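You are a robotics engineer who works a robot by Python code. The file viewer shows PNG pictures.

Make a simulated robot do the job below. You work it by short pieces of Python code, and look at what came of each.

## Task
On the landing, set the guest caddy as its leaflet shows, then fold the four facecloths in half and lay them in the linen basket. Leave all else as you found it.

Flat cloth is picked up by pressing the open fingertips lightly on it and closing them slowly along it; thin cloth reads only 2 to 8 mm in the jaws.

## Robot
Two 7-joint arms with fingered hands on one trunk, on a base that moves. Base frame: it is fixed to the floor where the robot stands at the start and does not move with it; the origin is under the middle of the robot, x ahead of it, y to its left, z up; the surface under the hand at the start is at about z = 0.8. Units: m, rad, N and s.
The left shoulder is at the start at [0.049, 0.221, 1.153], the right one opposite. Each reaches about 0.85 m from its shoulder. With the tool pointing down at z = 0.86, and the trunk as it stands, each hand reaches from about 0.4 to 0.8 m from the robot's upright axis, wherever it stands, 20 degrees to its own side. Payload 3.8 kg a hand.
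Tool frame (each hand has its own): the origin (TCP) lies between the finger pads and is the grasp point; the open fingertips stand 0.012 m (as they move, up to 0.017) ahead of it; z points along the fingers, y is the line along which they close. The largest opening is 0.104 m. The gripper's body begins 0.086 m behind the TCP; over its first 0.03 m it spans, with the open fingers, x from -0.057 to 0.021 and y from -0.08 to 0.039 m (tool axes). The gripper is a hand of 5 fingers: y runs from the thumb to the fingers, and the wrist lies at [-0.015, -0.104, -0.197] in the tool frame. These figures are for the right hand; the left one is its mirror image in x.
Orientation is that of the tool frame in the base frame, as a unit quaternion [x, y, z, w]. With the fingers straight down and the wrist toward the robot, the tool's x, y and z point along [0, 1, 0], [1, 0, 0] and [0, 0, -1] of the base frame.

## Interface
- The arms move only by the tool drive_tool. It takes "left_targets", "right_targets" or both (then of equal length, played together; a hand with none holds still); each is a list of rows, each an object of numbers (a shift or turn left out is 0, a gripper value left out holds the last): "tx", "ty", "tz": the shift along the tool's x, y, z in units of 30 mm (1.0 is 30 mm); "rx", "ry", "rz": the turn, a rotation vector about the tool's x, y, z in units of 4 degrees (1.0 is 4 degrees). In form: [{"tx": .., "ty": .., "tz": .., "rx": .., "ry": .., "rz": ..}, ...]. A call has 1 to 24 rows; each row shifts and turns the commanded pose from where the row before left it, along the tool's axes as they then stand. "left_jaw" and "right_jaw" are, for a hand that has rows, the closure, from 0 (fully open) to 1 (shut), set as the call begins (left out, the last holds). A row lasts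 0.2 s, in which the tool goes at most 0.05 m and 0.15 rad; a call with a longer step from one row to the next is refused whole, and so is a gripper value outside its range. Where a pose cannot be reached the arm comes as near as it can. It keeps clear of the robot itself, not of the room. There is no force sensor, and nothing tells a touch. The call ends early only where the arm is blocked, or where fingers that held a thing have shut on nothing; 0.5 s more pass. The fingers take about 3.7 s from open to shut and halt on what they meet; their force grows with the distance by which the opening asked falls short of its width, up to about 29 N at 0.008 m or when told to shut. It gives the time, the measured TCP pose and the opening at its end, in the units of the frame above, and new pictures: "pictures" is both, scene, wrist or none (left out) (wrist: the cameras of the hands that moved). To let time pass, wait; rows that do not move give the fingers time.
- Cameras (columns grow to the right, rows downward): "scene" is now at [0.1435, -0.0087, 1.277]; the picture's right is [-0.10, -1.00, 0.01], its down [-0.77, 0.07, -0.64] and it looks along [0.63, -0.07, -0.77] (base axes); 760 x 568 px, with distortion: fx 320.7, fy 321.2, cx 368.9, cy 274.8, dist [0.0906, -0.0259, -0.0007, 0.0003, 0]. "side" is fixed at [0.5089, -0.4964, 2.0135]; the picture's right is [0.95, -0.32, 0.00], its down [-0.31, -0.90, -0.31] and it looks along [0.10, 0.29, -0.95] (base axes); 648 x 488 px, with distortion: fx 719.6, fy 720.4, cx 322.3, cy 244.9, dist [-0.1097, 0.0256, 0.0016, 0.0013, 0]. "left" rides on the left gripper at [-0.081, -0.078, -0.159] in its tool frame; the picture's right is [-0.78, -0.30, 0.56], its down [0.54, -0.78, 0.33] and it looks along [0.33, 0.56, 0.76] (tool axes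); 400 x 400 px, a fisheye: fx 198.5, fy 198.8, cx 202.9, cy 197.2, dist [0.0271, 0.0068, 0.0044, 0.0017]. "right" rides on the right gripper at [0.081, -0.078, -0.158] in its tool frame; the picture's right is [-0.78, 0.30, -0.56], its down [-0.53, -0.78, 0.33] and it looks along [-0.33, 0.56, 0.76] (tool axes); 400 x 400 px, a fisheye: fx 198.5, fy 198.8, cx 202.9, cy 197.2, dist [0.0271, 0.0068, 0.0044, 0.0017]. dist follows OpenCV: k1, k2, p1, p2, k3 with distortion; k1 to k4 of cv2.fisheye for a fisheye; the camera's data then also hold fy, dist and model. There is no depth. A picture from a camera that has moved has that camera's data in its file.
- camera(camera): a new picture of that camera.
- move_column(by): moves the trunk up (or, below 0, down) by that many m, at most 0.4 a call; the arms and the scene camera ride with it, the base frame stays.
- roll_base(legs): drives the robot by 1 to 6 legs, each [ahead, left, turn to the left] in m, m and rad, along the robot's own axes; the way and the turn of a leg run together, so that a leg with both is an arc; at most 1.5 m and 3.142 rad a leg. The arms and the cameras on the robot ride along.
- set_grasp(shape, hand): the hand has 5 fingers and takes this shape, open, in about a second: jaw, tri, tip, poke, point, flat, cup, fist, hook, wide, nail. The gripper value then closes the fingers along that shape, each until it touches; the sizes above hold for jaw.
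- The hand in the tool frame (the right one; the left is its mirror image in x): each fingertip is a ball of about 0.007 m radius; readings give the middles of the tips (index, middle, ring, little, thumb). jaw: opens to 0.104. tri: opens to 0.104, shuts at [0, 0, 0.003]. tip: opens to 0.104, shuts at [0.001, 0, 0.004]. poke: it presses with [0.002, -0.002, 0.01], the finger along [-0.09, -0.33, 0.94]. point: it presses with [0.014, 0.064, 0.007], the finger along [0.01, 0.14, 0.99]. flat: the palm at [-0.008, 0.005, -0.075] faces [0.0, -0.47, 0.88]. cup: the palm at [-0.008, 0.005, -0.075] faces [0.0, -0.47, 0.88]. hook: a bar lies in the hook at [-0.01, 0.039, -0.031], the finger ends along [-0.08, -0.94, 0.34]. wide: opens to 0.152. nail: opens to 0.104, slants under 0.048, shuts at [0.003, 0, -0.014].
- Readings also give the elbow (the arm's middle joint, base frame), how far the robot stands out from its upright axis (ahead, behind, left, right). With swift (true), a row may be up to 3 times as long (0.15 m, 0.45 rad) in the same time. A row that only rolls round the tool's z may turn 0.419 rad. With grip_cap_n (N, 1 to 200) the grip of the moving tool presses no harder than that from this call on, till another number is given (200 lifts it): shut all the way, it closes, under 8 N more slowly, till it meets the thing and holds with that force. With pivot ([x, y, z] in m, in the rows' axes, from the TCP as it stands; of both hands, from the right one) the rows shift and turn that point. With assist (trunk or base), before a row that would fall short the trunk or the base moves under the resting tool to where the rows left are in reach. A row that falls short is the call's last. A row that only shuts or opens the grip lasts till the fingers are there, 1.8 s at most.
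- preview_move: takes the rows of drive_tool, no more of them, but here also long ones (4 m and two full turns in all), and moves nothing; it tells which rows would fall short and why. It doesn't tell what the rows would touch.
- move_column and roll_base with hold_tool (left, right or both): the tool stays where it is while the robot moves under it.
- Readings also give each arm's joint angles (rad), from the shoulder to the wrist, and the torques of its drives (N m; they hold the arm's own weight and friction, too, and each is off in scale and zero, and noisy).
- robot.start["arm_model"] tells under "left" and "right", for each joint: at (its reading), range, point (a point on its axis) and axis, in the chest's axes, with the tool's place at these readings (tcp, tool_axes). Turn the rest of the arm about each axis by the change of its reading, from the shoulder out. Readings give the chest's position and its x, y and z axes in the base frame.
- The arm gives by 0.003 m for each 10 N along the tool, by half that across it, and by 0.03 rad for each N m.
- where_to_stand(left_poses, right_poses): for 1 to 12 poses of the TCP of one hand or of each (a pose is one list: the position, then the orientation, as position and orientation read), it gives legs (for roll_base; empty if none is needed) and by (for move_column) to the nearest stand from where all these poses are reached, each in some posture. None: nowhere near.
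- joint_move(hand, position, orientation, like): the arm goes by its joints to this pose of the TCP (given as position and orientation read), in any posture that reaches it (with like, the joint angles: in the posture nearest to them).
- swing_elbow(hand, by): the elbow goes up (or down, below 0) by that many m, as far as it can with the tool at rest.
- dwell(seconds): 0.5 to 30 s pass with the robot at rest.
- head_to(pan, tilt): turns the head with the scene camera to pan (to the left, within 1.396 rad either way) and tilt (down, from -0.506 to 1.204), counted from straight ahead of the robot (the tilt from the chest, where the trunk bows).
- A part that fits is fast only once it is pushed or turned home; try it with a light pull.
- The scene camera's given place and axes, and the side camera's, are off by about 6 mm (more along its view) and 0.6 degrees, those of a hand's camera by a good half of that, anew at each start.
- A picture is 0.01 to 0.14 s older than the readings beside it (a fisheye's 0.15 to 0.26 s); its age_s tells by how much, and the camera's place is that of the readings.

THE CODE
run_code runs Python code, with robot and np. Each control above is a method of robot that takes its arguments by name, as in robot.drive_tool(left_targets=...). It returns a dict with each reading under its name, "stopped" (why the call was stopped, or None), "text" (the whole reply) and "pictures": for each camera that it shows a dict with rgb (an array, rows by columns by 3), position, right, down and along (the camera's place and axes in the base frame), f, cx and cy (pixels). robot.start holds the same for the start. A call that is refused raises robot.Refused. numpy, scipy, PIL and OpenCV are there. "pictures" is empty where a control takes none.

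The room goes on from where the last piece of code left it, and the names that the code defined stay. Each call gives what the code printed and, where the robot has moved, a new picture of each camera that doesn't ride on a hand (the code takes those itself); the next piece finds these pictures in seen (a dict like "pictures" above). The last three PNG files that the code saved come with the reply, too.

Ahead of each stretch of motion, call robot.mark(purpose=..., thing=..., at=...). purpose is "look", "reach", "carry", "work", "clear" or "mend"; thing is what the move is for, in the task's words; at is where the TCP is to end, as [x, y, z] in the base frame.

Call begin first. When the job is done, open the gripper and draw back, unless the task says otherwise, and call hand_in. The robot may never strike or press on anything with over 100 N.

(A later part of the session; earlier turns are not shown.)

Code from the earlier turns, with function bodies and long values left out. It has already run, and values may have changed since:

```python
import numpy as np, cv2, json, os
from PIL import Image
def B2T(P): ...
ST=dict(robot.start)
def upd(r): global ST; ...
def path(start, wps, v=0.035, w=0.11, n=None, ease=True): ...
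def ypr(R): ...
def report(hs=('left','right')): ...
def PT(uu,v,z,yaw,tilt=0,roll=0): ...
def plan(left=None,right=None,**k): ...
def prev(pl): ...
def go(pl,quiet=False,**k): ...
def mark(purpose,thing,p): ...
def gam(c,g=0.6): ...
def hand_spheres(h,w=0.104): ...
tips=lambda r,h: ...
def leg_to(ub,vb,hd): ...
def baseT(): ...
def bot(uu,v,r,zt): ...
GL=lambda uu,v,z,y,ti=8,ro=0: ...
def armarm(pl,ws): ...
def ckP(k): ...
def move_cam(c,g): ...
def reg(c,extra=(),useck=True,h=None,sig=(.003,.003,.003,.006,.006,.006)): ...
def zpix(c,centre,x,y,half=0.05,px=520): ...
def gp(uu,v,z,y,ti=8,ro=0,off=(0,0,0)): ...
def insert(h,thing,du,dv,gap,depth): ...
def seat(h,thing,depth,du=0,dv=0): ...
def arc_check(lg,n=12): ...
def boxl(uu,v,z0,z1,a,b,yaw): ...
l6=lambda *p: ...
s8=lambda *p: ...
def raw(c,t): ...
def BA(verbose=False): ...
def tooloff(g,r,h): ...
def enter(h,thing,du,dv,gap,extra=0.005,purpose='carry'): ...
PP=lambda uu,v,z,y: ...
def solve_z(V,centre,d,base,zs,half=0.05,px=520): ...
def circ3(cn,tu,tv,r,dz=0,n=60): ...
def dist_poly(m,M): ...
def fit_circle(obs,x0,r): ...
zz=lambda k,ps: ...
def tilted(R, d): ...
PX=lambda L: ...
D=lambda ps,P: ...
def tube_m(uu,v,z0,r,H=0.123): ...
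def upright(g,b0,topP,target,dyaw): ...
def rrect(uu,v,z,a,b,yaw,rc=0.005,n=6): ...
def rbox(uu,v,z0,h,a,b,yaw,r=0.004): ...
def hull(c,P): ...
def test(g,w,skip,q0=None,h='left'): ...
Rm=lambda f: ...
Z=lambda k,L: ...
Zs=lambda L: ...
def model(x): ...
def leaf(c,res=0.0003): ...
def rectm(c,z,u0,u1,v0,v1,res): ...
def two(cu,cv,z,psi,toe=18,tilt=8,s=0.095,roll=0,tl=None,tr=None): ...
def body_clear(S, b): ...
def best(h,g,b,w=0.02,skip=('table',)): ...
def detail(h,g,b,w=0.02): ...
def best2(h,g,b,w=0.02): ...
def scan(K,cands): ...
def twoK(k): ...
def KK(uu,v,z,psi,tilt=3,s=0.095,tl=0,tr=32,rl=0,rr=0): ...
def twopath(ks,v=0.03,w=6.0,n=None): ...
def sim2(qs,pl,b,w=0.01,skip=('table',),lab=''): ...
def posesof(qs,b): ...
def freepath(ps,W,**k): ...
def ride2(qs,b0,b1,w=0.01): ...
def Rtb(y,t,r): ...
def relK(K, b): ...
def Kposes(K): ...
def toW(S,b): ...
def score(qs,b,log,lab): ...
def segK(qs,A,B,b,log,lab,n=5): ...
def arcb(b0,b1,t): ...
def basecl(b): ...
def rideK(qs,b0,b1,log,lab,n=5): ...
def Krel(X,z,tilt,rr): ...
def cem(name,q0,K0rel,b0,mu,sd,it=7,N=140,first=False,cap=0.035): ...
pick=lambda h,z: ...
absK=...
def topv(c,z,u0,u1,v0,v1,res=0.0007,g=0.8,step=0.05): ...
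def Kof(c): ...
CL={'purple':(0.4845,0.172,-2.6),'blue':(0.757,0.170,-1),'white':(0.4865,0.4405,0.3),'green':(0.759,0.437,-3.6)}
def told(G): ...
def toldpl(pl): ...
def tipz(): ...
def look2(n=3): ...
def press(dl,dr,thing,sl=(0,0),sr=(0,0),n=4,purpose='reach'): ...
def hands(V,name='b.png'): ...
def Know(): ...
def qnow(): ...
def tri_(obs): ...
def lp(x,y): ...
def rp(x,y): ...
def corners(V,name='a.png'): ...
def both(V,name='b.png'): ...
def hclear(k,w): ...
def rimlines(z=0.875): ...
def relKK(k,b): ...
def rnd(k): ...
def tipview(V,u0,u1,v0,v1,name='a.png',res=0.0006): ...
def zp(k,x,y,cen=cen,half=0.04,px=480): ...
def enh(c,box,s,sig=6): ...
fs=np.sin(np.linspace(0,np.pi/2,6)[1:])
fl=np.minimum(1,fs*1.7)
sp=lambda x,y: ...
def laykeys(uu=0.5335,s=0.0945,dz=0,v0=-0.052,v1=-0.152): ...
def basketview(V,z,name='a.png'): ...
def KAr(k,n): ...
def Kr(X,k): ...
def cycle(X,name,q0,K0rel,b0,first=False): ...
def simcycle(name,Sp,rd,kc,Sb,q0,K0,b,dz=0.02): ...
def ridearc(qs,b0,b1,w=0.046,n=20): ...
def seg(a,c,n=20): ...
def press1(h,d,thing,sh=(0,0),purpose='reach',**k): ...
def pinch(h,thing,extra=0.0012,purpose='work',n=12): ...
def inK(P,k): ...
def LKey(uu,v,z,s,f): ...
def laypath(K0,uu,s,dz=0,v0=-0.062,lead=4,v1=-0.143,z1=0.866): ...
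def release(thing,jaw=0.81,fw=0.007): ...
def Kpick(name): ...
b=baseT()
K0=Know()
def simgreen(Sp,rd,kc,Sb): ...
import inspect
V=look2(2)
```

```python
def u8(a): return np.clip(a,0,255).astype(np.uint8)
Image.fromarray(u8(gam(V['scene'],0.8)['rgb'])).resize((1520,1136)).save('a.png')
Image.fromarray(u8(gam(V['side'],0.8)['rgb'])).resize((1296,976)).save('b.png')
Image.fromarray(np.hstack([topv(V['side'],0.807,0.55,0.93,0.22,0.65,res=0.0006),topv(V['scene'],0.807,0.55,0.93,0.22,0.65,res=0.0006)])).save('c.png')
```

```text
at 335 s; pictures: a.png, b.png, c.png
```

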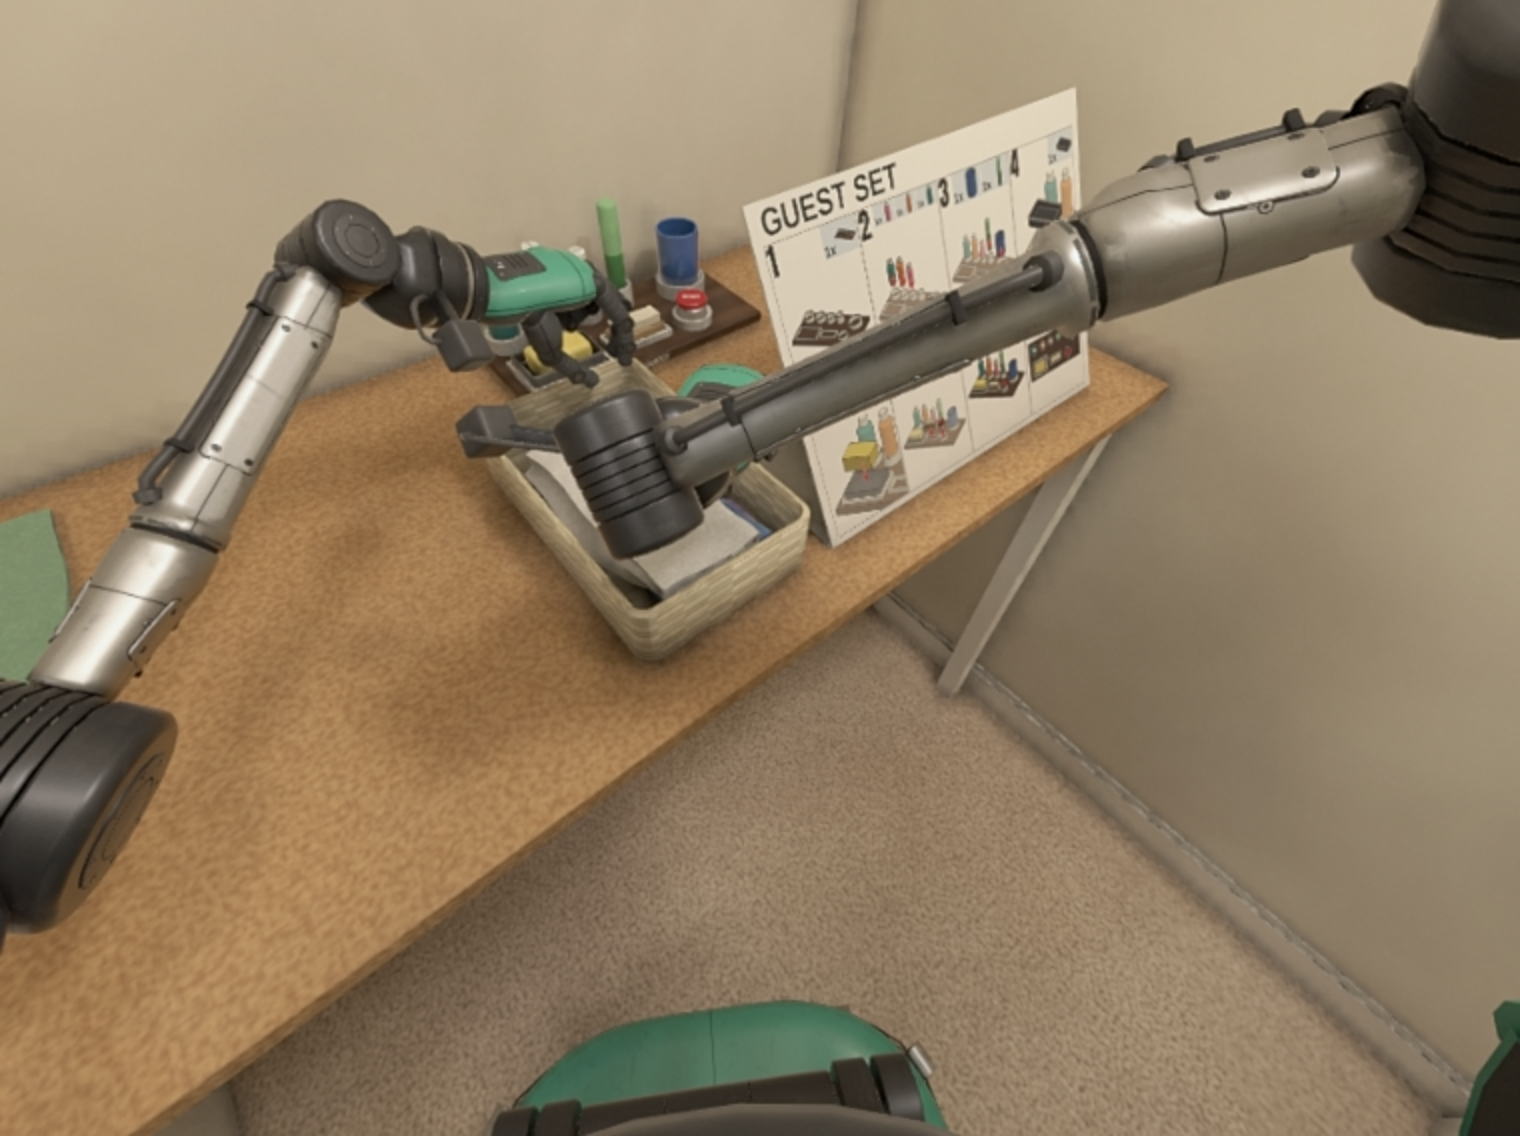

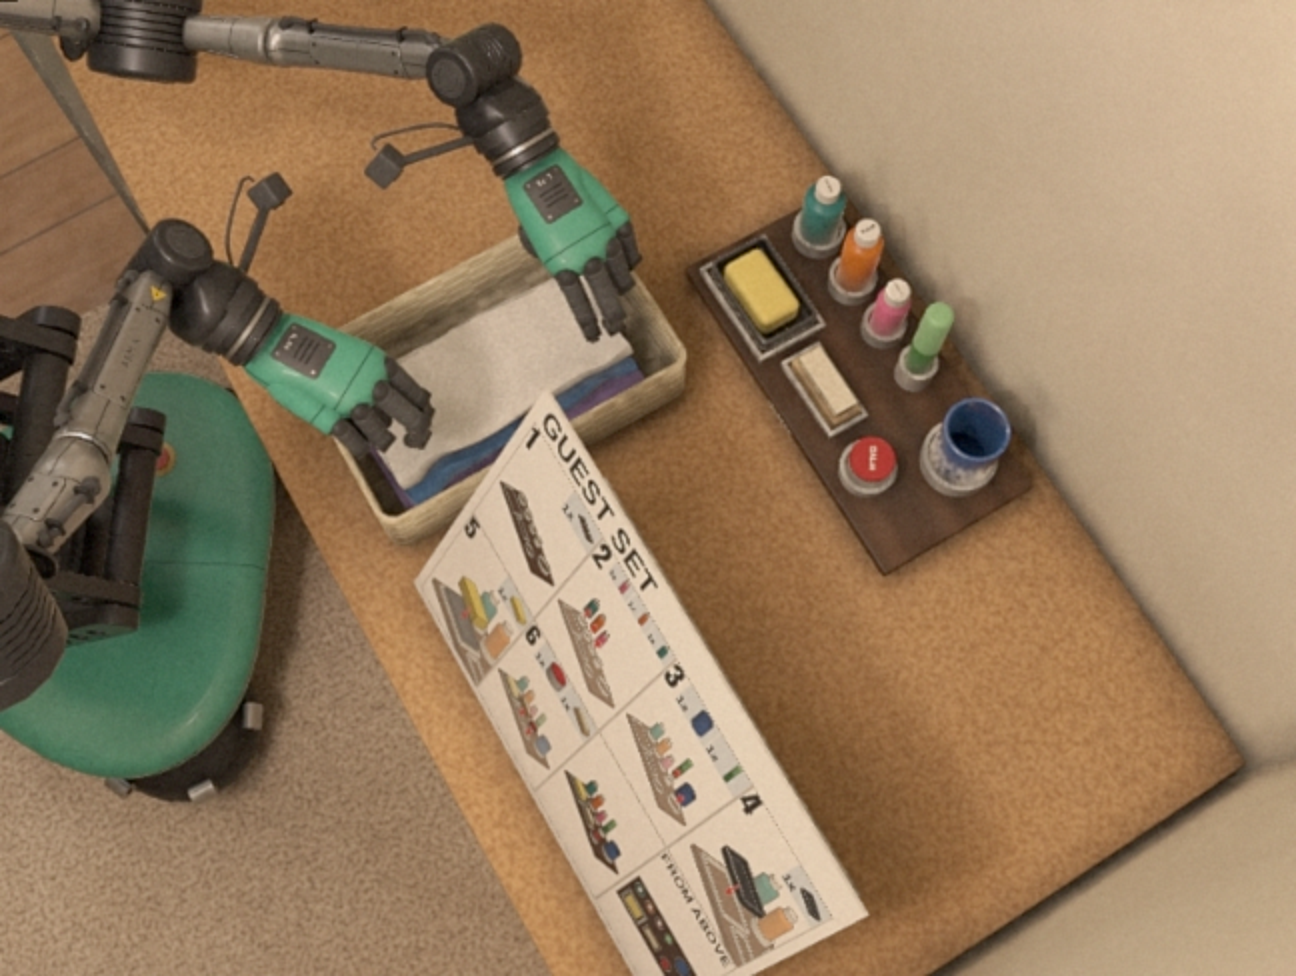

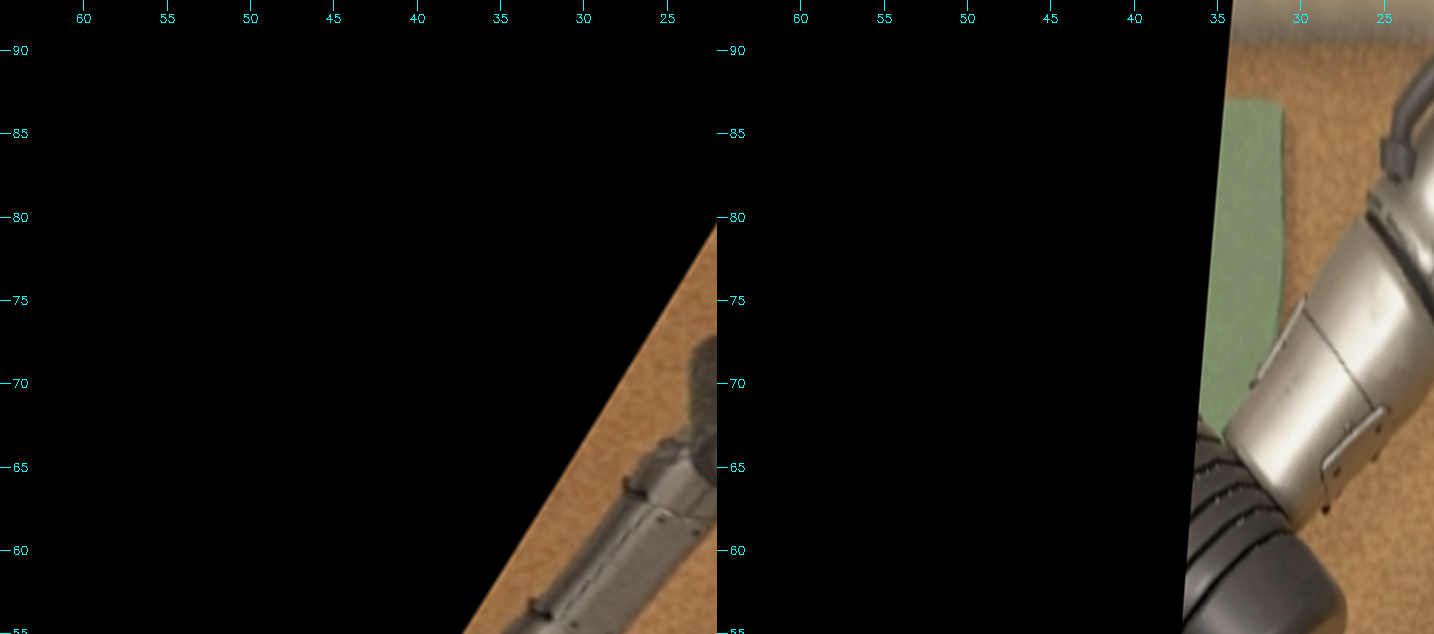

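```python
Sp=(0.12,0.125,16); rd=KK(0.615,0.02,0.94,-6,4,s=0.097,tl=0,tr=8,rl=0,rr=9); kc=KK(0.59,0.01,1.012,-24,15,s=0.091,rr=4); Sb=(0.035,0.21,-30)
Kp=Kpick('green'); K1=dict(Kp,tr=3,rr=0)
q1=sim2(qnow(),twopath([K0,absK(rd,b)]),b,w=0.046,lab='ready'); ridearc(q1,b,Sp); print(arc_check(leg_to(*Sp)).min())
P0=twoK(absK(rd,Sp)); G=twoK(K1); g=B2T(G['right'][0]); gl=B2T(G['left'][0])
print({h:(B2T(P0[h][0]).round(3),np.round(ypr(P0[h][1]),1)) for h in P0}, g.round(3), gl.round(3))
print(hand_spheres('left',0.046).round(3))
for wl in [(-0.065,-0.025,0.08),(-0.05,-0.025,0.10),(-0.04,-0.02,0.115),(-0.06,-0.035,0.11)]:
  for yw in (4,10):
    wait=PT(*(gl+np.array(wl)),yw,2,0)
    W={'left':[wait],'right':[PT(g[0]-0.003,g[1]-0.075,0.885,12,2,8),PT(g[0],g[1]-0.02,0.848,4,1,3),PT(g[0],g[1],0.835,0,1,0),G['right']]}
    q2=sim2(q1,freepath(P0,W),Sp,w=0.046,lab=str((wl,yw)))
```

```text
ready n 11 arm-arm 0.026
    l (0.0531, 'bL', 19, 7) body 0.041 err 0.0000 lim (0.51, 6) q2max 0.38 [ 0.93  0.35 -0.56  1.64  0.39 -1.5   0.46] elb [0.42 0.29 0.97] reach 0.47
    r (0.0369, 'bN', 19, 0) body 0.040 err 0.0000 lim (0.38, 6) q2max 0.64 [ 2.02  0.64 -2.04  1.72  1.1  -0.83  1.38] elb [ 0.07 -0.29  1.22] reach 0.45
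  arc {'left': (0.0437, 'wallL', 51, np.float64(1.0)), 'right': (0.052, 'bL', 19, np.float64(0.47))} base 0.038
0.016
{'left': (array([0.689, 0.409, 0.94 ]), array([10.,  4.,  0.])), 'right': (array([0.723, 0.218, 0.94 ]), array([18.,  4.,  9.]))} [0.744 0.341 0.816] [0.756 0.523 0.816]
[[-0.008  0.03   0.003  0.008]
 [-0.008  0.041 -0.012  0.008]
 [-0.009  0.046 -0.031  0.008]
 [-0.011  0.037 -0.052  0.008]
 [-0.012  0.026 -0.072  0.011]
 [ 0.009  0.03   0.003  0.008]
 [ 0.009  0.041 -0.012  0.008]
 [ 0.009  0.046 -0.031  0.008]
 [ 0.008  0.037 -0.052  0.008]
 [ 0.008  0.026 -0.072  0.011]
 [ 0.027  0.006 -0.039  0.008]
 [ 0.026 -0.011 -0.04   0.008]
 [ 0.025 -0.008 -0.053  0.008]
 [ 0.028  0.016 -0.056  0.009]
 [ 0.028  0.026 -0.074  0.011]
 [ 0.043  0.008 -0.05   0.008]
 [ 0.039 -0.008 -0.05   0.008]
 [ 0.044  0.014 -0.066  0.009]
 [ 0.043  0.02  -0.083  0.012]
 [-0.    -0.03   0.002  0.008]
 [-0.001 -0.037 -0.016  0.009]
 [-0.002 -0.042 -0.035  0.01 ]
 [-0.003 -0.041 -0.058  0.016]
 [-0.002 -0.036 -0.08   0.019]
 [-0.009  0.016 -0.082  0.014]
 [-0.006 -0.005 -0.096  0.014]
 [-0.002 -0.028 -0.112  0.015]
 [ 0.043  0.008 -0.094  0.014]
 [ 0.044 -0.008 -0.104  0.014]
 [ 0.044 -0.024 -0.114  0.014]
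 [ 0.04  -0.04  -0.122  0.016]
 [ 0.017  0.016 -0.087  0.018]
 [ 0.018 -0.01  -0.102  0.022]
 [ 0.018 -0.035 -0.11   0.026]
 [ 0.016 -0.056 -0.133  0.032]
 [ 0.015 -0.072 -0.154  0.032]
 [ 0.015 -0.088 -0.175  0.031]
 [-0.083 -0.082 -0.163  0.021]
 [-0.06  -0.08  -0.162  0.012]
 [-0.04  -0.085 -0.165  0.014]
 [-0.022 -0.085 -0.165  0.014]]
((-0.065, -0.025, 0.08), 4) n 8 arm-arm 0.017
    l (0.0139, 'wallL', 51, 7) body 0.043 err 0.0000 lim (0.52, 6) q2max 0.47 [ 0.89  0.47 -0.46  1.47  0.59 -1.32  0.18] elb [0.27 0.52 0.98] reach 0.50
    r (0.1343, 'wallB', 7, 4) body 0.016 err 0.0000 lim (0.32, 2) q2max 0.60 [ 1.66 -0.08 -2.05  0.86  1.14 -1.03  1.52] elb [0.49 0.05 1.13] reach 0.59
((-0.065, -0.025, 0.08), 10) n 8 arm-arm 0.012
    l (0.0177, 'wallL', 51, 7) body 0.043 err 0.0000 lim (0.52, 6) q2max 0.45 [ 0.89  0.45 -0.47  1.49  0.51 -1.34  0.3 ] elb [0.27 0.52 0.98] reach 0.50
    r (0.1343, 'wallB', 7, 4) body 0.016 err 0.0000 lim (0.32, 2) q2max 0.60 [ 1.66 -0.08 -2.05  0.86  1.14 -1.03  1.52] elb [0.49 0.05 1.13] reach 0.59
((-0.05, -0.025, 0.1), 4) n 8 arm-arm 0.019
    l (0.0185, 'wallL', 51, 7) body 0.043 err 0.0000 lim (0.52, 6) q2max 0.43 [ 0.97  0.43 -0.47  1.41  0.59 -1.34  0.16] elb [0.29 0.52 0.99] reach 0.51
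    r (0.1343, 'wallB', 7, 4) body 0.016 err 0.0000 lim (0.32, 2) q2max 0.60 [ 1.66 -0.08 -2.05  0.86  1.14 -1.03  1.52] elb [0.49 0.05 1.13] reach 0.59
((-0.05, -0.025, 0.1), 10) n 8 arm-arm 0.015
    l (0.0222, 'wallL', 51, 7) body 0.043 err 0.0000 lim (0.52, 6) q2max 0.42 [ 0.96  0.42 -0.48  1.43  0.51 -1.36  0.28] elb [0.29 0.51 0.99] reach 0.51
    r (0.1343, 'wallB', 7, 4) body 0.016 err 0.0000 lim (0.32, 2) q2max 0.60 [ 1.66 -0.08 -2.05  0.86  1.14 -1.03  1.52] elb [0.49 0.05 1.13] reach 0.59
((-0.04, -0.02, 0.115), 4) n 8 arm-arm 0.021
    l (0.0206, 'wallL', 51, 7) body 0.043 err 0.0000 lim (0.52, 6) q2max 0.41 [ 1.02  0.41 -0.47  1.35  0.6  -1.35  0.14] elb [0.3  0.52 1.  ] reach 0.52
    r (0.1343, 'wallB', 7, 4) body 0.016 err 0.0000 lim (0.32, 2) q2max 0.60 [ 1.66 -0.08 -2.05  0.86  1.14 -1.03  1.52] elb [0.49 0.05 1.13] reach 0.59
((-0.04, -0.02, 0.115), 10) n 8 arm-arm 0.019
    l (0.0241, 'wallL', 51, 7) body 0.043 err 0.0000 lim (0.52, 6) q2max 0.40 [ 1.02  0.4  -0.48  1.37  0.52 -1.37  0.26] elb [0.3  0.51 1.  ] reach 0.52
    r (0.1343, 'wallB', 7, 4) body 0.016 err 0.0000 lim (0.32, 2) q2max 0.60 [ 1.66 -0.08 -2.05  0.86  1.14 -1.03  1.52] elb [0.49 0.05 1.13] reach 0.59
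((-0.06, -0.035, 0.11), 4) n 8 arm-arm 0.018
    l (0.0168, 'wallL', 51, 7) body 0.043 err 0.0000 lim (0.52, 6) q2max 0.44 [ 0.95  0.44 -0.46  1.48  0.59 -1.38  0.19] elb [0.28 0.52 0.99] reach 0.50
    r (0.1343, 'wallB', 7, 4) body 0.016 err 0.0000 lim (0.32, 2) q2max 0.60 [ 1.66 -0.08 -2.05  0.86  1.14 -1.03  1.52] elb [0.49 0.05 1.13] reach 0.59
((-0.06, -0.035, 0.11), 10) n 8 arm-arm 0.014
    l (0.0206, 'wallL', 51, 7) body 0.043 err 0.0000 lim (0.52, 6) q2max 0.43 [ 0.95  0.43 -0.47  1.5   0.51 -1.41  0.31] elb [0.28 0.52 0.99] reach 0.50
    r (0.1343, 'wallB', 7, 4) body 0.016 err 0.0000 lim (0.32, 2) q2max 0.60 [ 1.66 -0.08 -2.05  0.86  1.14 -1.03  1.52] elb [0.49 0.05 1.13] reach 0.59
at 335 s; pictures: none, as the robot has not moved
```

```python
for wl in [(-0.02,-0.01,0.095),(0,-0.005,0.09),(-0.03,-0.012,0.10)]:
    wait=PT(*(gl+np.array(wl)),2,2,0)
    W={'left':[wait],'right':[PT(g[0]-0.003,g[1]-0.075,0.88,12,2,8),PT(g[0],g[1]-0.02,0.846,4,1,3),PT(g[0],g[1],0.835,0,1,0),G['right']]}
    q2=sim2(q1,freepath(P0,W),Sp,w=0.046,lab=str(wl))
    G2=twoK(Kp); Rr=(G2['right'][0]+[0,0,0.015],G2['right'][1])
    q3=sim2(q2,{'left':[wait]*2+path(wait,[G2['left']],n=6),'right':path(G['right'],[Rr],n=5)+[Rr]*3},Sp,w=0.046,lab='left pinch')
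Kc=absK(kc,Sp); Kl=dict(Kp,z=0.92,u=0.85*Kp['u']+0.15*Kc['u'],v=0.8*Kp['v']+0.2*Kc['v'],tilt=5,tr=22,rr=9)
q4=sim2(q3,twopath([Kp,Kl,Kc]),Sp,lab='lift'); ridearc(q4,Sp,Sb,0.01); print(rnd(Kc),rnd(absK(kc,Sb)))
q5=sim2(q4,twopath([absK(kc,Sb),LKey(0.526,-0.07,1.006,0.091,0),LKey(0.526,-0.07,0.95,0.091,0.4),LKey(0.526,-0.15,0.875,0.091,1)]),Sb,lab='lay')
print(leg_to(*Sp))
```

```text
(-0.02, -0.01, 0.095) n 8 arm-arm 0.021
    l (0.0275, 'wallL', 51, 7) body 0.043 err 0.0000 lim (0.53, 6) q2max 0.38 [ 1.07  0.38 -0.48  1.19  0.63 -1.26  0.04] elb [0.31 0.51 1.01] reach 0.55
    r (0.1343, 'wallB', 7, 4) body 0.016 err 0.0000 lim (0.32, 2) q2max 0.60 [ 1.66 -0.08 -2.05  0.86  1.14 -1.04  1.52] elb [0.49 0.05 1.13] reach 0.59
left pinch n 8 arm-arm 0.022
    l (0.0275, 'wallL', 51, 0) body 0.040 err 0.0000 lim (0.69, 2) q2max 0.38 [ 1.07  0.29 -0.51  0.86  0.65 -1.01 -0.12] elb [0.32 0.49 1.  ] reach 0.59
    r (0.1334, 'wallB', 7, 4) body 0.018 err 0.0000 lim (0.35, 2) q2max 0.15 [ 1.71  0.15 -2.02  1.13  1.08 -0.77  1.52] elb [ 0.52 -0.01  1.14] reach 0.56
(0, -0.005, 0.09) n 8 arm-arm 0.019
    l (0.0349, 'wallL', 51, 4) body 0.042 err 0.0000 lim (0.53, 6) q2max 0.36 [ 1.13  0.33 -0.49  1.04  0.63 -1.2  -0.01] elb [0.33 0.5  1.02] reach 0.57
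    r (0.1343, 'wallB', 7, 4) body 0.016 err 0.0000 lim (0.32, 2) q2max 0.60 [ 1.66 -0.08 -2.05  0.86  1.14 -1.04  1.52] elb [0.49 0.05 1.13] reach 0.59
left pinch n 8 arm-arm 0.026
    l (0.0287, 'wallL', 41, 7) body 0.040 err 0.0000 lim (0.69, 2) q2max 0.33 [ 1.07  0.29 -0.51  0.86  0.65 -1.01 -0.12] elb [0.32 0.49 1.  ] reach 0.59
    r (0.1334, 'wallB', 7, 4) body 0.018 err 0.0000 lim (0.35, 2) q2max 0.15 [ 1.71  0.15 -2.02  1.13  1.08 -0.77  1.52] elb [ 0.52 -0.01  1.14] reach 0.56
(-0.03, -0.012, 0.1) n 8 arm-arm 0.024
    l (0.0229, 'wallL', 51, 7) body 0.043 err 0.0000 lim (0.53, 6) q2max 0.40 [ 1.04  0.4  -0.47  1.26  0.63 -1.29  0.06] elb [0.3  0.51 1.  ] reach 0.54
    r (0.1343, 'wallB', 7, 4) body 0.016 err 0.0000 lim (0.32, 2) q2max 0.60 [ 1.66 -0.08 -2.05  0.86  1.14 -1.04  1.52] elb [0.49 0.05 1.13] reach 0.59
left pinch n 8 arm-arm 0.022
    l (0.0229, 'wallL', 51, 0) body 0.040 err 0.0000 lim (0.69, 2) q2max 0.40 [ 1.07  0.29 -0.51  0.86  0.65 -1.01 -0.12] elb [0.32 0.49 1.  ] reach 0.59
    r (0.1334, 'wallB', 7, 4) body 0.018 err 0.0000 lim (0.35, 2) q2max 0.15 [ 1.71  0.15 -2.02  1.13  1.08 -0.77  1.52] elb [ 0.52 -0.01  1.14] reach 0.56
lift n 11 arm-arm 0.030
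    l (0.0274, 'wallL', 51, 7) body 0.041 err 0.0000 lim (0.64, 6) q2max 0.39 [ 0.96  0.39 -0.48  1.73  0.61 -1.36  0.2 ] elb [0.29 0.51 0.99] reach 0.45
    r (0.1411, 'wallB', 7, 0) body 0.030 err 0.0000 lim (0.45, 4) q2max 0.77 [ 2.2   0.77 -2.04  2.06  0.9  -0.96  1.5 ] elb [ 0.48 -0.19  1.25] reach 0.37
  arc {'left': (0.0305, 'wallL', 51, np.float64(0.0)), 'right': (0.123, 'bL', 19, np.float64(0.63))} base 0.038
{'u': 0.684, 'v': 0.297, 'z': 1.012, 'psi': -8.0, 'tilt': 15.0, 's': 0.091, 'tl': 0.0, 'tr': 32.0, 'rl': 0.0, 'rr': 4.0} {'u': 0.551, 'v': -0.076, 'z': 1.012, 'psi': -54.0, 'tilt': 15.0, 's': 0.091, 'tl': 0.0, 'tr': 32.0, 'rl': 0.0, 'rr': 4.0}
lay n 14 arm-arm 0.052
    l (0.0254, 'bR', 1, 13) body 0.029 err 0.0000 lim (0.49, 2) q2max 0.38 [ 1.02  0.09 -0.51  0.96  1.15 -0.95 -0.89] elb [0.41 0.27 0.99] reach 0.58
    r (0.0191, 'bN', 21, 13) body 0.036 err 0.0000 lim (0.3, 3) q2max 0.74 [ 2.    0.34 -2.27  1.97  0.75 -1.56  2.29] elb [ 0.17 -0.21  1.22] reach 0.39
[0.1047, -0.041, 0.8542]
at 335 s; pictures: none, as the robot has not moved
```

```python
pl=toldpl(twopath([K0,absK(rd,b)],v=0.03,w=5))
mark('reach','green facecloth',pl['left'][-1][0]); go(pl,left_jaw=0.555,right_jaw=0.555)
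print({h:q.round(2) for h,q in qnow().items()})
ridearc(qnow(),baseT(),Sp); print(arc_check(leg_to(*Sp)).min())
```

```text
left uvz [ 0.6098 -0.0638  0.9377] yaw,tilt,roll [-38.9   4.   -0.2] w 0.0442 q [0.925, 0.328, -0.543, 1.639, 0.382, -1.497, 0.454] elbow [0.411 0.287 0.971]
right uvz [ 0.493  -0.2104  0.9439] yaw,tilt,roll [-31.    3.9   8.7] w 0.0465 q [2.016, 0.623, -2.016, 1.707, 1.115, -0.852, 1.363] elbow [ 0.069 -0.29   1.215]
stopped None t 337.6 base [-0.0143, 0.1804, -0.355] chest [-0.0075, 0.1774, 1.1561] [0.929, -0.3438, -0.1366]
{'left': array([ 0.92,  0.33, -0.54,  1.64,  0.38, -1.5 ,  0.45]), 'right': array([ 2.02,  0.62, -2.02,  1.71,  1.12, -0.85,  1.36])}
  arc {'left': (0.048, 'wallL', 51, np.float64(1.0)), 'right': (0.0588, 'bL', 19, np.float64(0.47))} base 0.038
0.016
at 338 s; pictures: scene, side
```

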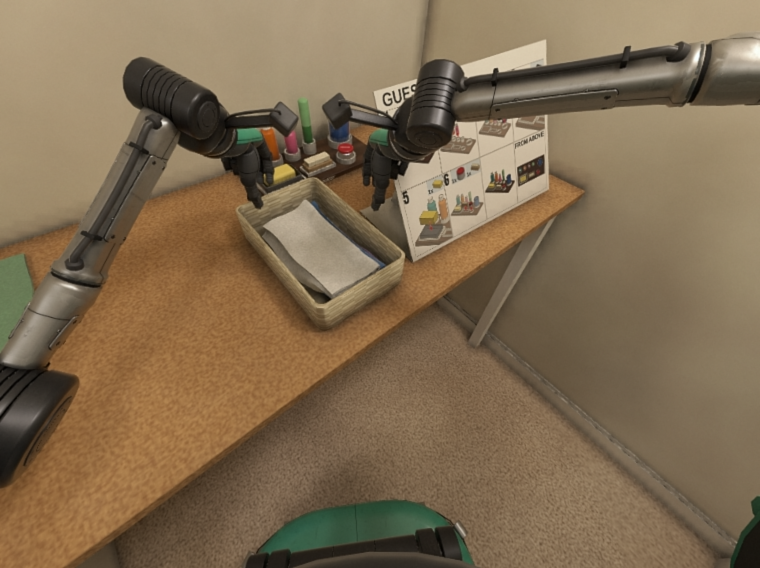

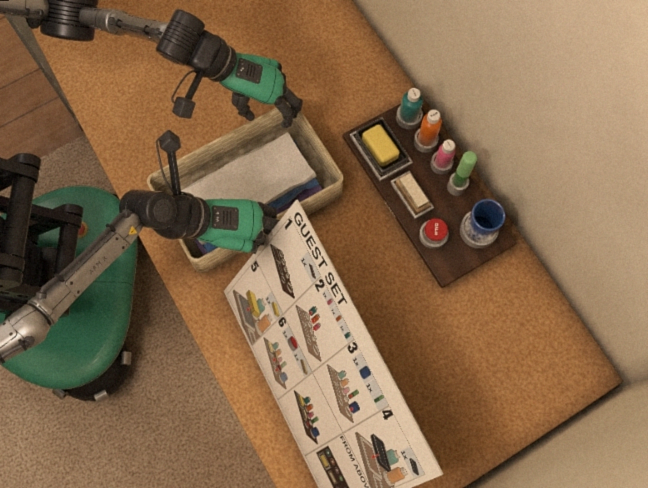

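```python
lg=leg_to(*Sp); mark('reach','green facecloth',twoK(absK(rd,Sp))['left'][0]); upd(robot.roll_base(legs=[lg])); report(('left','right')); b=baseT(); print(b)
V=look2(3); tipview(V,0.58,0.93,0.26,0.64,res=0.0007); both(V)
```

```text
left uvz [0.6947 0.391  0.9373] yaw,tilt,roll [ 8.3  4.  -0.2] w 0.0442 q [0.927, 0.328, -0.543, 1.637, 0.384, -1.497, 0.452] elbow [0.301 0.482 0.971]
right uvz [0.7241 0.2055 0.9437] yaw,tilt,roll [16.4  3.9  8.8] w 0.0462 q [2.016, 0.623, -2.016, 1.705, 1.115, -0.85, 1.361] elbow [ 0.495 -0.16   1.215]
stopped None t 340.3 base [0.0898, 0.1474, 0.472] chest [0.097, 0.1513, 1.1561] [0.8819, 0.4512, -0.1366]
(np.float64(0.1197916390039499), np.float64(0.12426086763236185), np.float64(14.443607930174856))
at 340 s; pictures: scene, side, a.png, b.png
```

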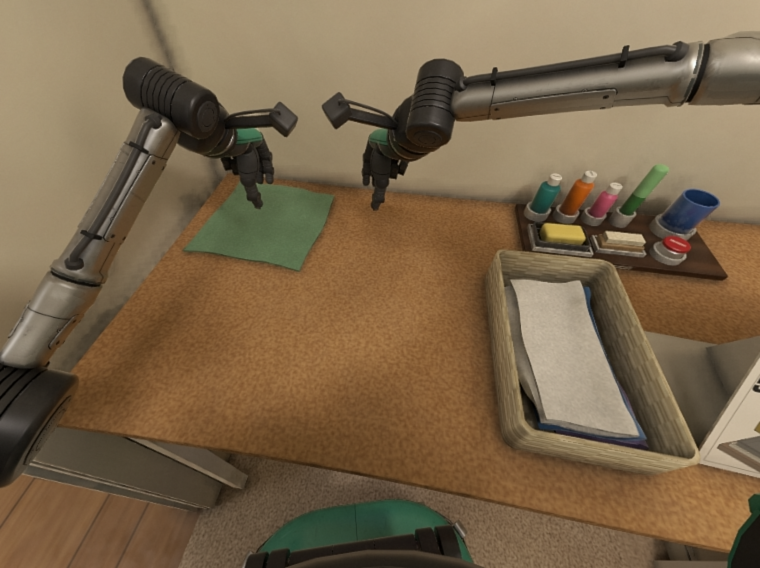

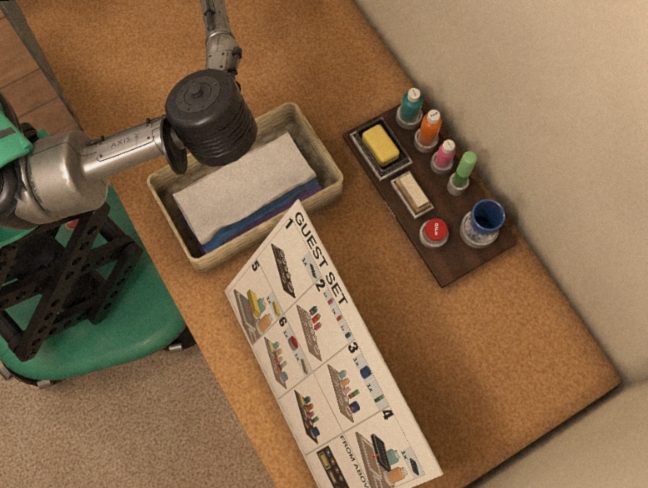

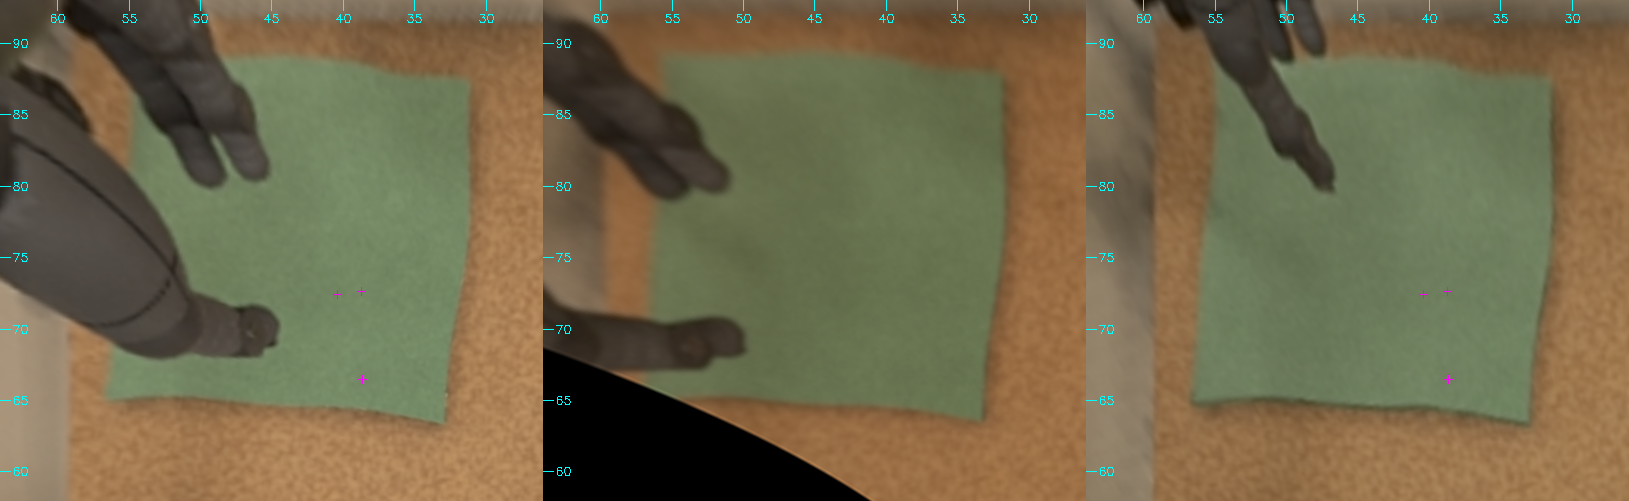

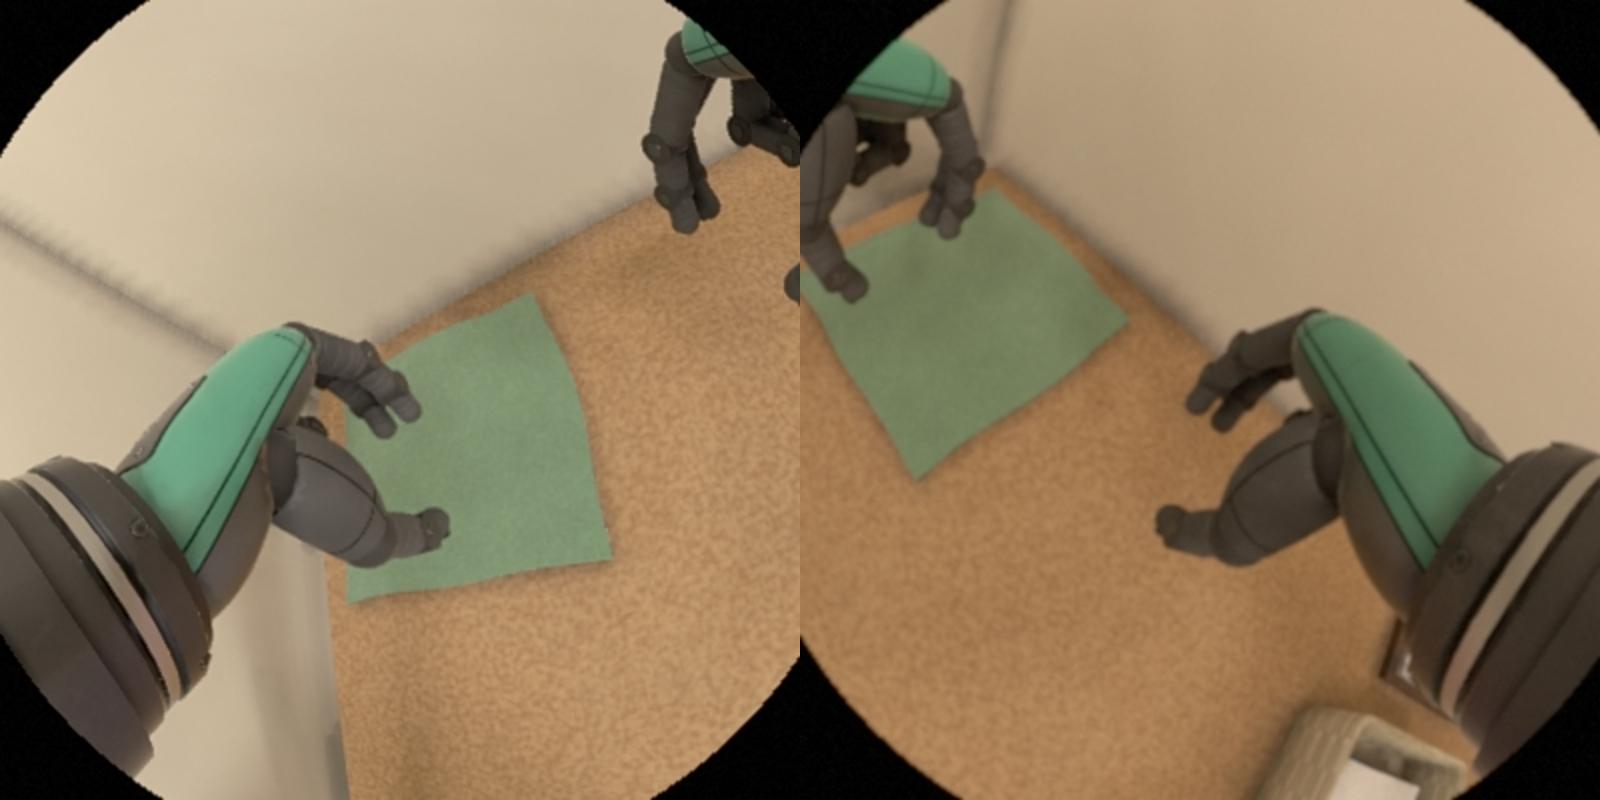

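```python
gr=np.array([0.748,0.344]); gl=np.array([0.757,0.525])
W={'left':[PT(gl[0]-0.02,gl[1]-0.01,0.91,2,2,0)],'right':[PT(gr[0]-0.003,gr[1]-0.075,0.886,11,2,8),PT(gr[0],gr[1]-0.02,0.851,4,1,3),PT(gr[0],gr[1],0.838,0,1,0)]}
pl=plan(**W,v=0.03,w=0.09); q2=sim2(qnow(),pl,b,w=0.046,lab='approach')
sim2(q2,{'left':[pl['left'][-1]]*3,'right':path(pl['right'][-1],[PT(*gr,0.817,0,1,0)],n=3)},b,w=0.046,lab='down')
pl2={'left':pl['left']+[pl['left'][-1]]*2+[PT(*gl,0.81,0,1,0)],'right':pl['right']+[PT(*gr,0.817,0,1,0),PT(*gr,0.834,10,1,12),PT(*gr,0.834,10,1,12)]}
prev(pl2)
```

```text
approach n 9 arm-arm 0.014
    l (0.0269, 'wallL', 51, 8) body 0.043 err 0.0000 lim (0.52, 6) q2max 0.41 [ 1.04  0.41 -0.45  1.22  0.62 -1.27  0.04] elb [0.31 0.51 1.  ] reach 0.54
    r (0.1305, 'wallB', 7, 5) body 0.013 err 0.0000 lim (0.27, 2) q2max 0.60 [ 1.68 -0.13 -2.02  0.8   1.17 -1.05  1.45] elb [0.48 0.06 1.13] reach 0.59
down n 3 arm-arm 0.035
    l (0.0269, 'wallL', 51, 0) body 0.047 err 0.0000 lim (0.74, 6) q2max 0.41 [ 1.04  0.41 -0.45  1.22  0.62 -1.27  0.04] elb [0.31 0.51 1.  ] reach 0.54
    r (0.1316, 'wallB', 7, 0) body 0.012 err 0.0000 lim (0.25, 2) q2max -0.14 [ 1.64 -0.15 -2.04  0.75  1.16 -1.01  1.45] elb [0.48 0.06 1.12] reach 0.60
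every row is in reach
at 340 s; pictures: scene, side
```

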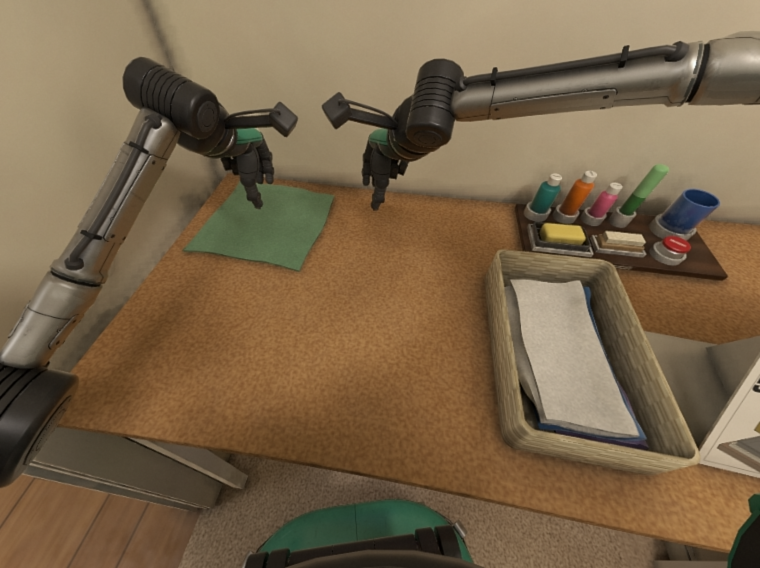

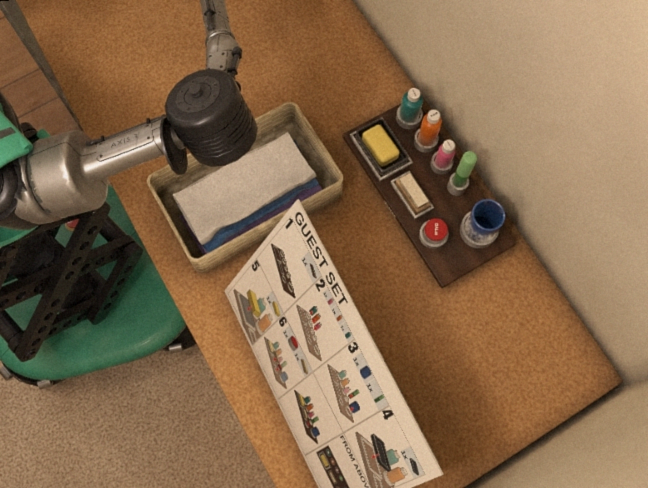

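```python
W={'left':[PT(gl[0]-0.025,gl[1]-0.006,0.922,1,2,0)],'right':[PT(gr[0]-0.002,gr[1]-0.078,0.88,11,2,8),PT(gr[0],gr[1]-0.02,0.849,4,1,3),PT(gr[0],gr[1],0.838,0,1,0)]}
pl=plan(**W,v=0.03,w=0.09)
import io,contextlib
f=io.StringIO()
with contextlib.redirect_stdout(f): sim2(qnow(),pl,b,w=0.046,lab='approach')
print(f.getvalue()); aa=float(f.getvalue().split('arm-arm ')[1].split()[0])
if aa>=0.017:
    mark('reach','green facecloth',pl['right'][-1][0]); go(pl)
    V=look2(3); tipview(V,0.60,0.92,0.27,0.62,res=0.00065); both(V)
    print(B2T(tips(ST,'right'))[[0,1,4]].round(4))
```

```text
approach n 9 arm-arm 0.021
    l (0.0224, 'wallL', 51, 8) body 0.043 err 0.0000 lim (0.52, 6) q2max 0.42 [ 1.05  0.42 -0.43  1.24  0.64 -1.3   0.02] elb [0.31 0.51 1.01] reach 0.54
    r (0.13, 'wallB', 7, 4) body 0.013 err 0.0000 lim (0.27, 2) q2max 0.60 [ 1.68 -0.13 -2.02  0.8   1.17 -1.05  1.45] elb [0.48 0.06 1.13] reach 0.59

left uvz [0.7316 0.5199 0.9213] yaw,tilt,roll [1.1 2.  0.3] w 0.0442 q [1.056, 0.415, -0.428, 1.229, 0.637, -1.299, 0.01] elbow [0.31  0.512 1.006]
right uvz [0.7481 0.3436 0.8379] yaw,tilt,roll [-0.1  1.1 -0.1] w 0.0462 q [1.648, -0.117, -1.929, 0.794, 1.087, -1.082, 1.417] elbow [0.482 0.053 1.122]
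stopped None t 343.1 base [0.0897, 0.1475, 0.47] chest [0.0972, 0.152, 1.1555] [0.8822, 0.4503, -0.1376]
[[0.7772 0.3514 0.835 ]
 [0.7783 0.3349 0.8339]
 [0.7167 0.3436 0.8349]]
at 343 s; pictures: scene, side, a.png, b.png
```

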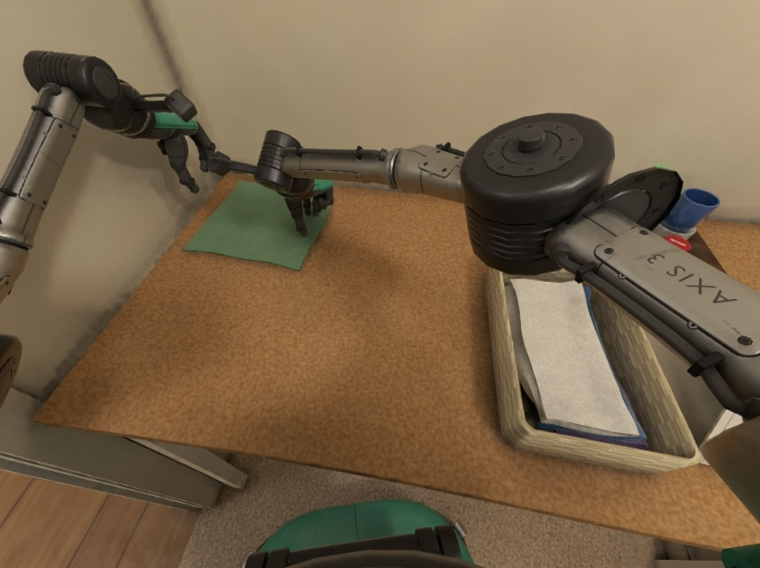

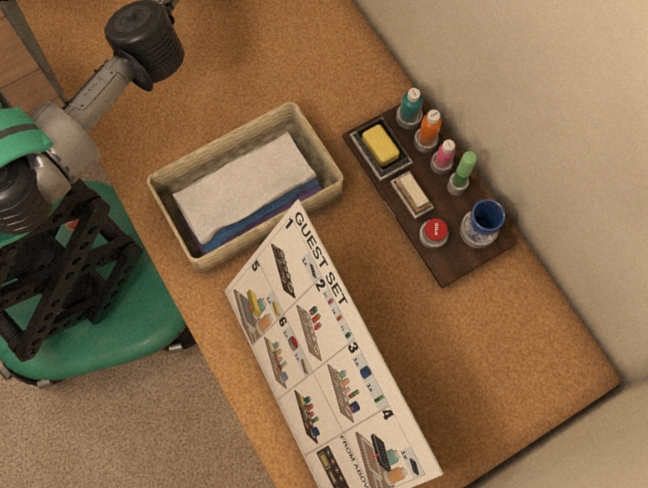

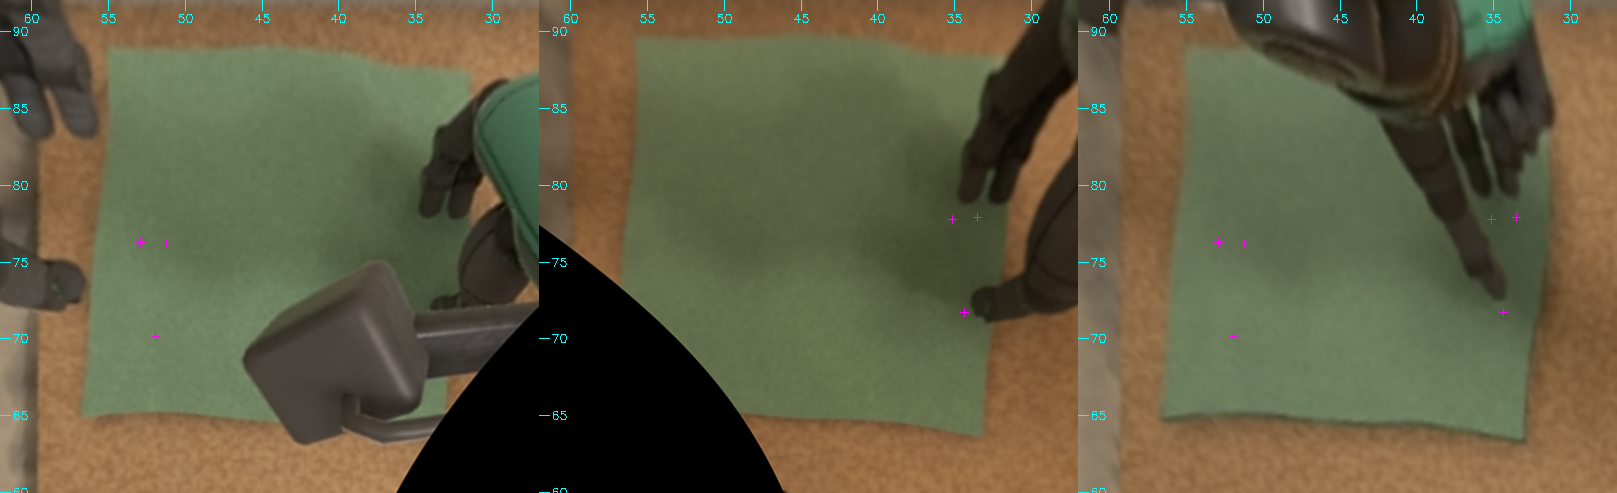

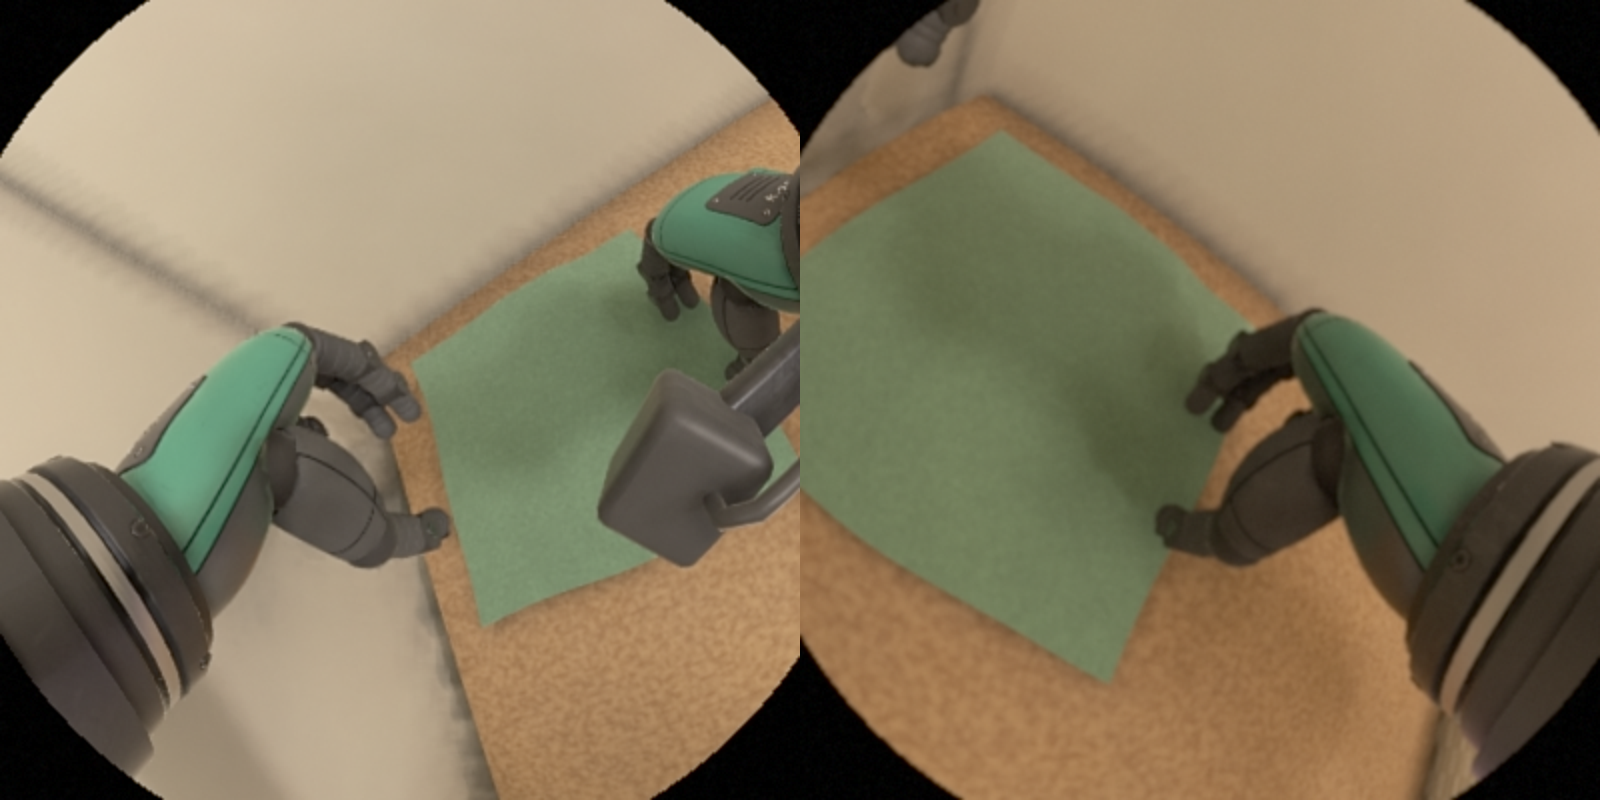

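```python
print(fs,fl)
press1('right',0.8379-0.8183,'green facecloth',sh=(0.002,0.0))
V=look2(2); hands(V)
```

```text
[0.309  0.5878 0.809  0.9511 1.    ] [0.5253 0.9992 1.     1.     1.    ]
right [0.7505 0.3436 0.8205] err [ 0.5 -0.   2.2] dtau [-1.84  0.39 -1.44  2.54  0.26 -0.06  0.05]
[[0.7797, 0.3514, 0.8175], [0.7808, 0.3349, 0.8165], [0.7192, 0.3436, 0.8175]]
at 345 s; pictures: scene, side, b.png
```

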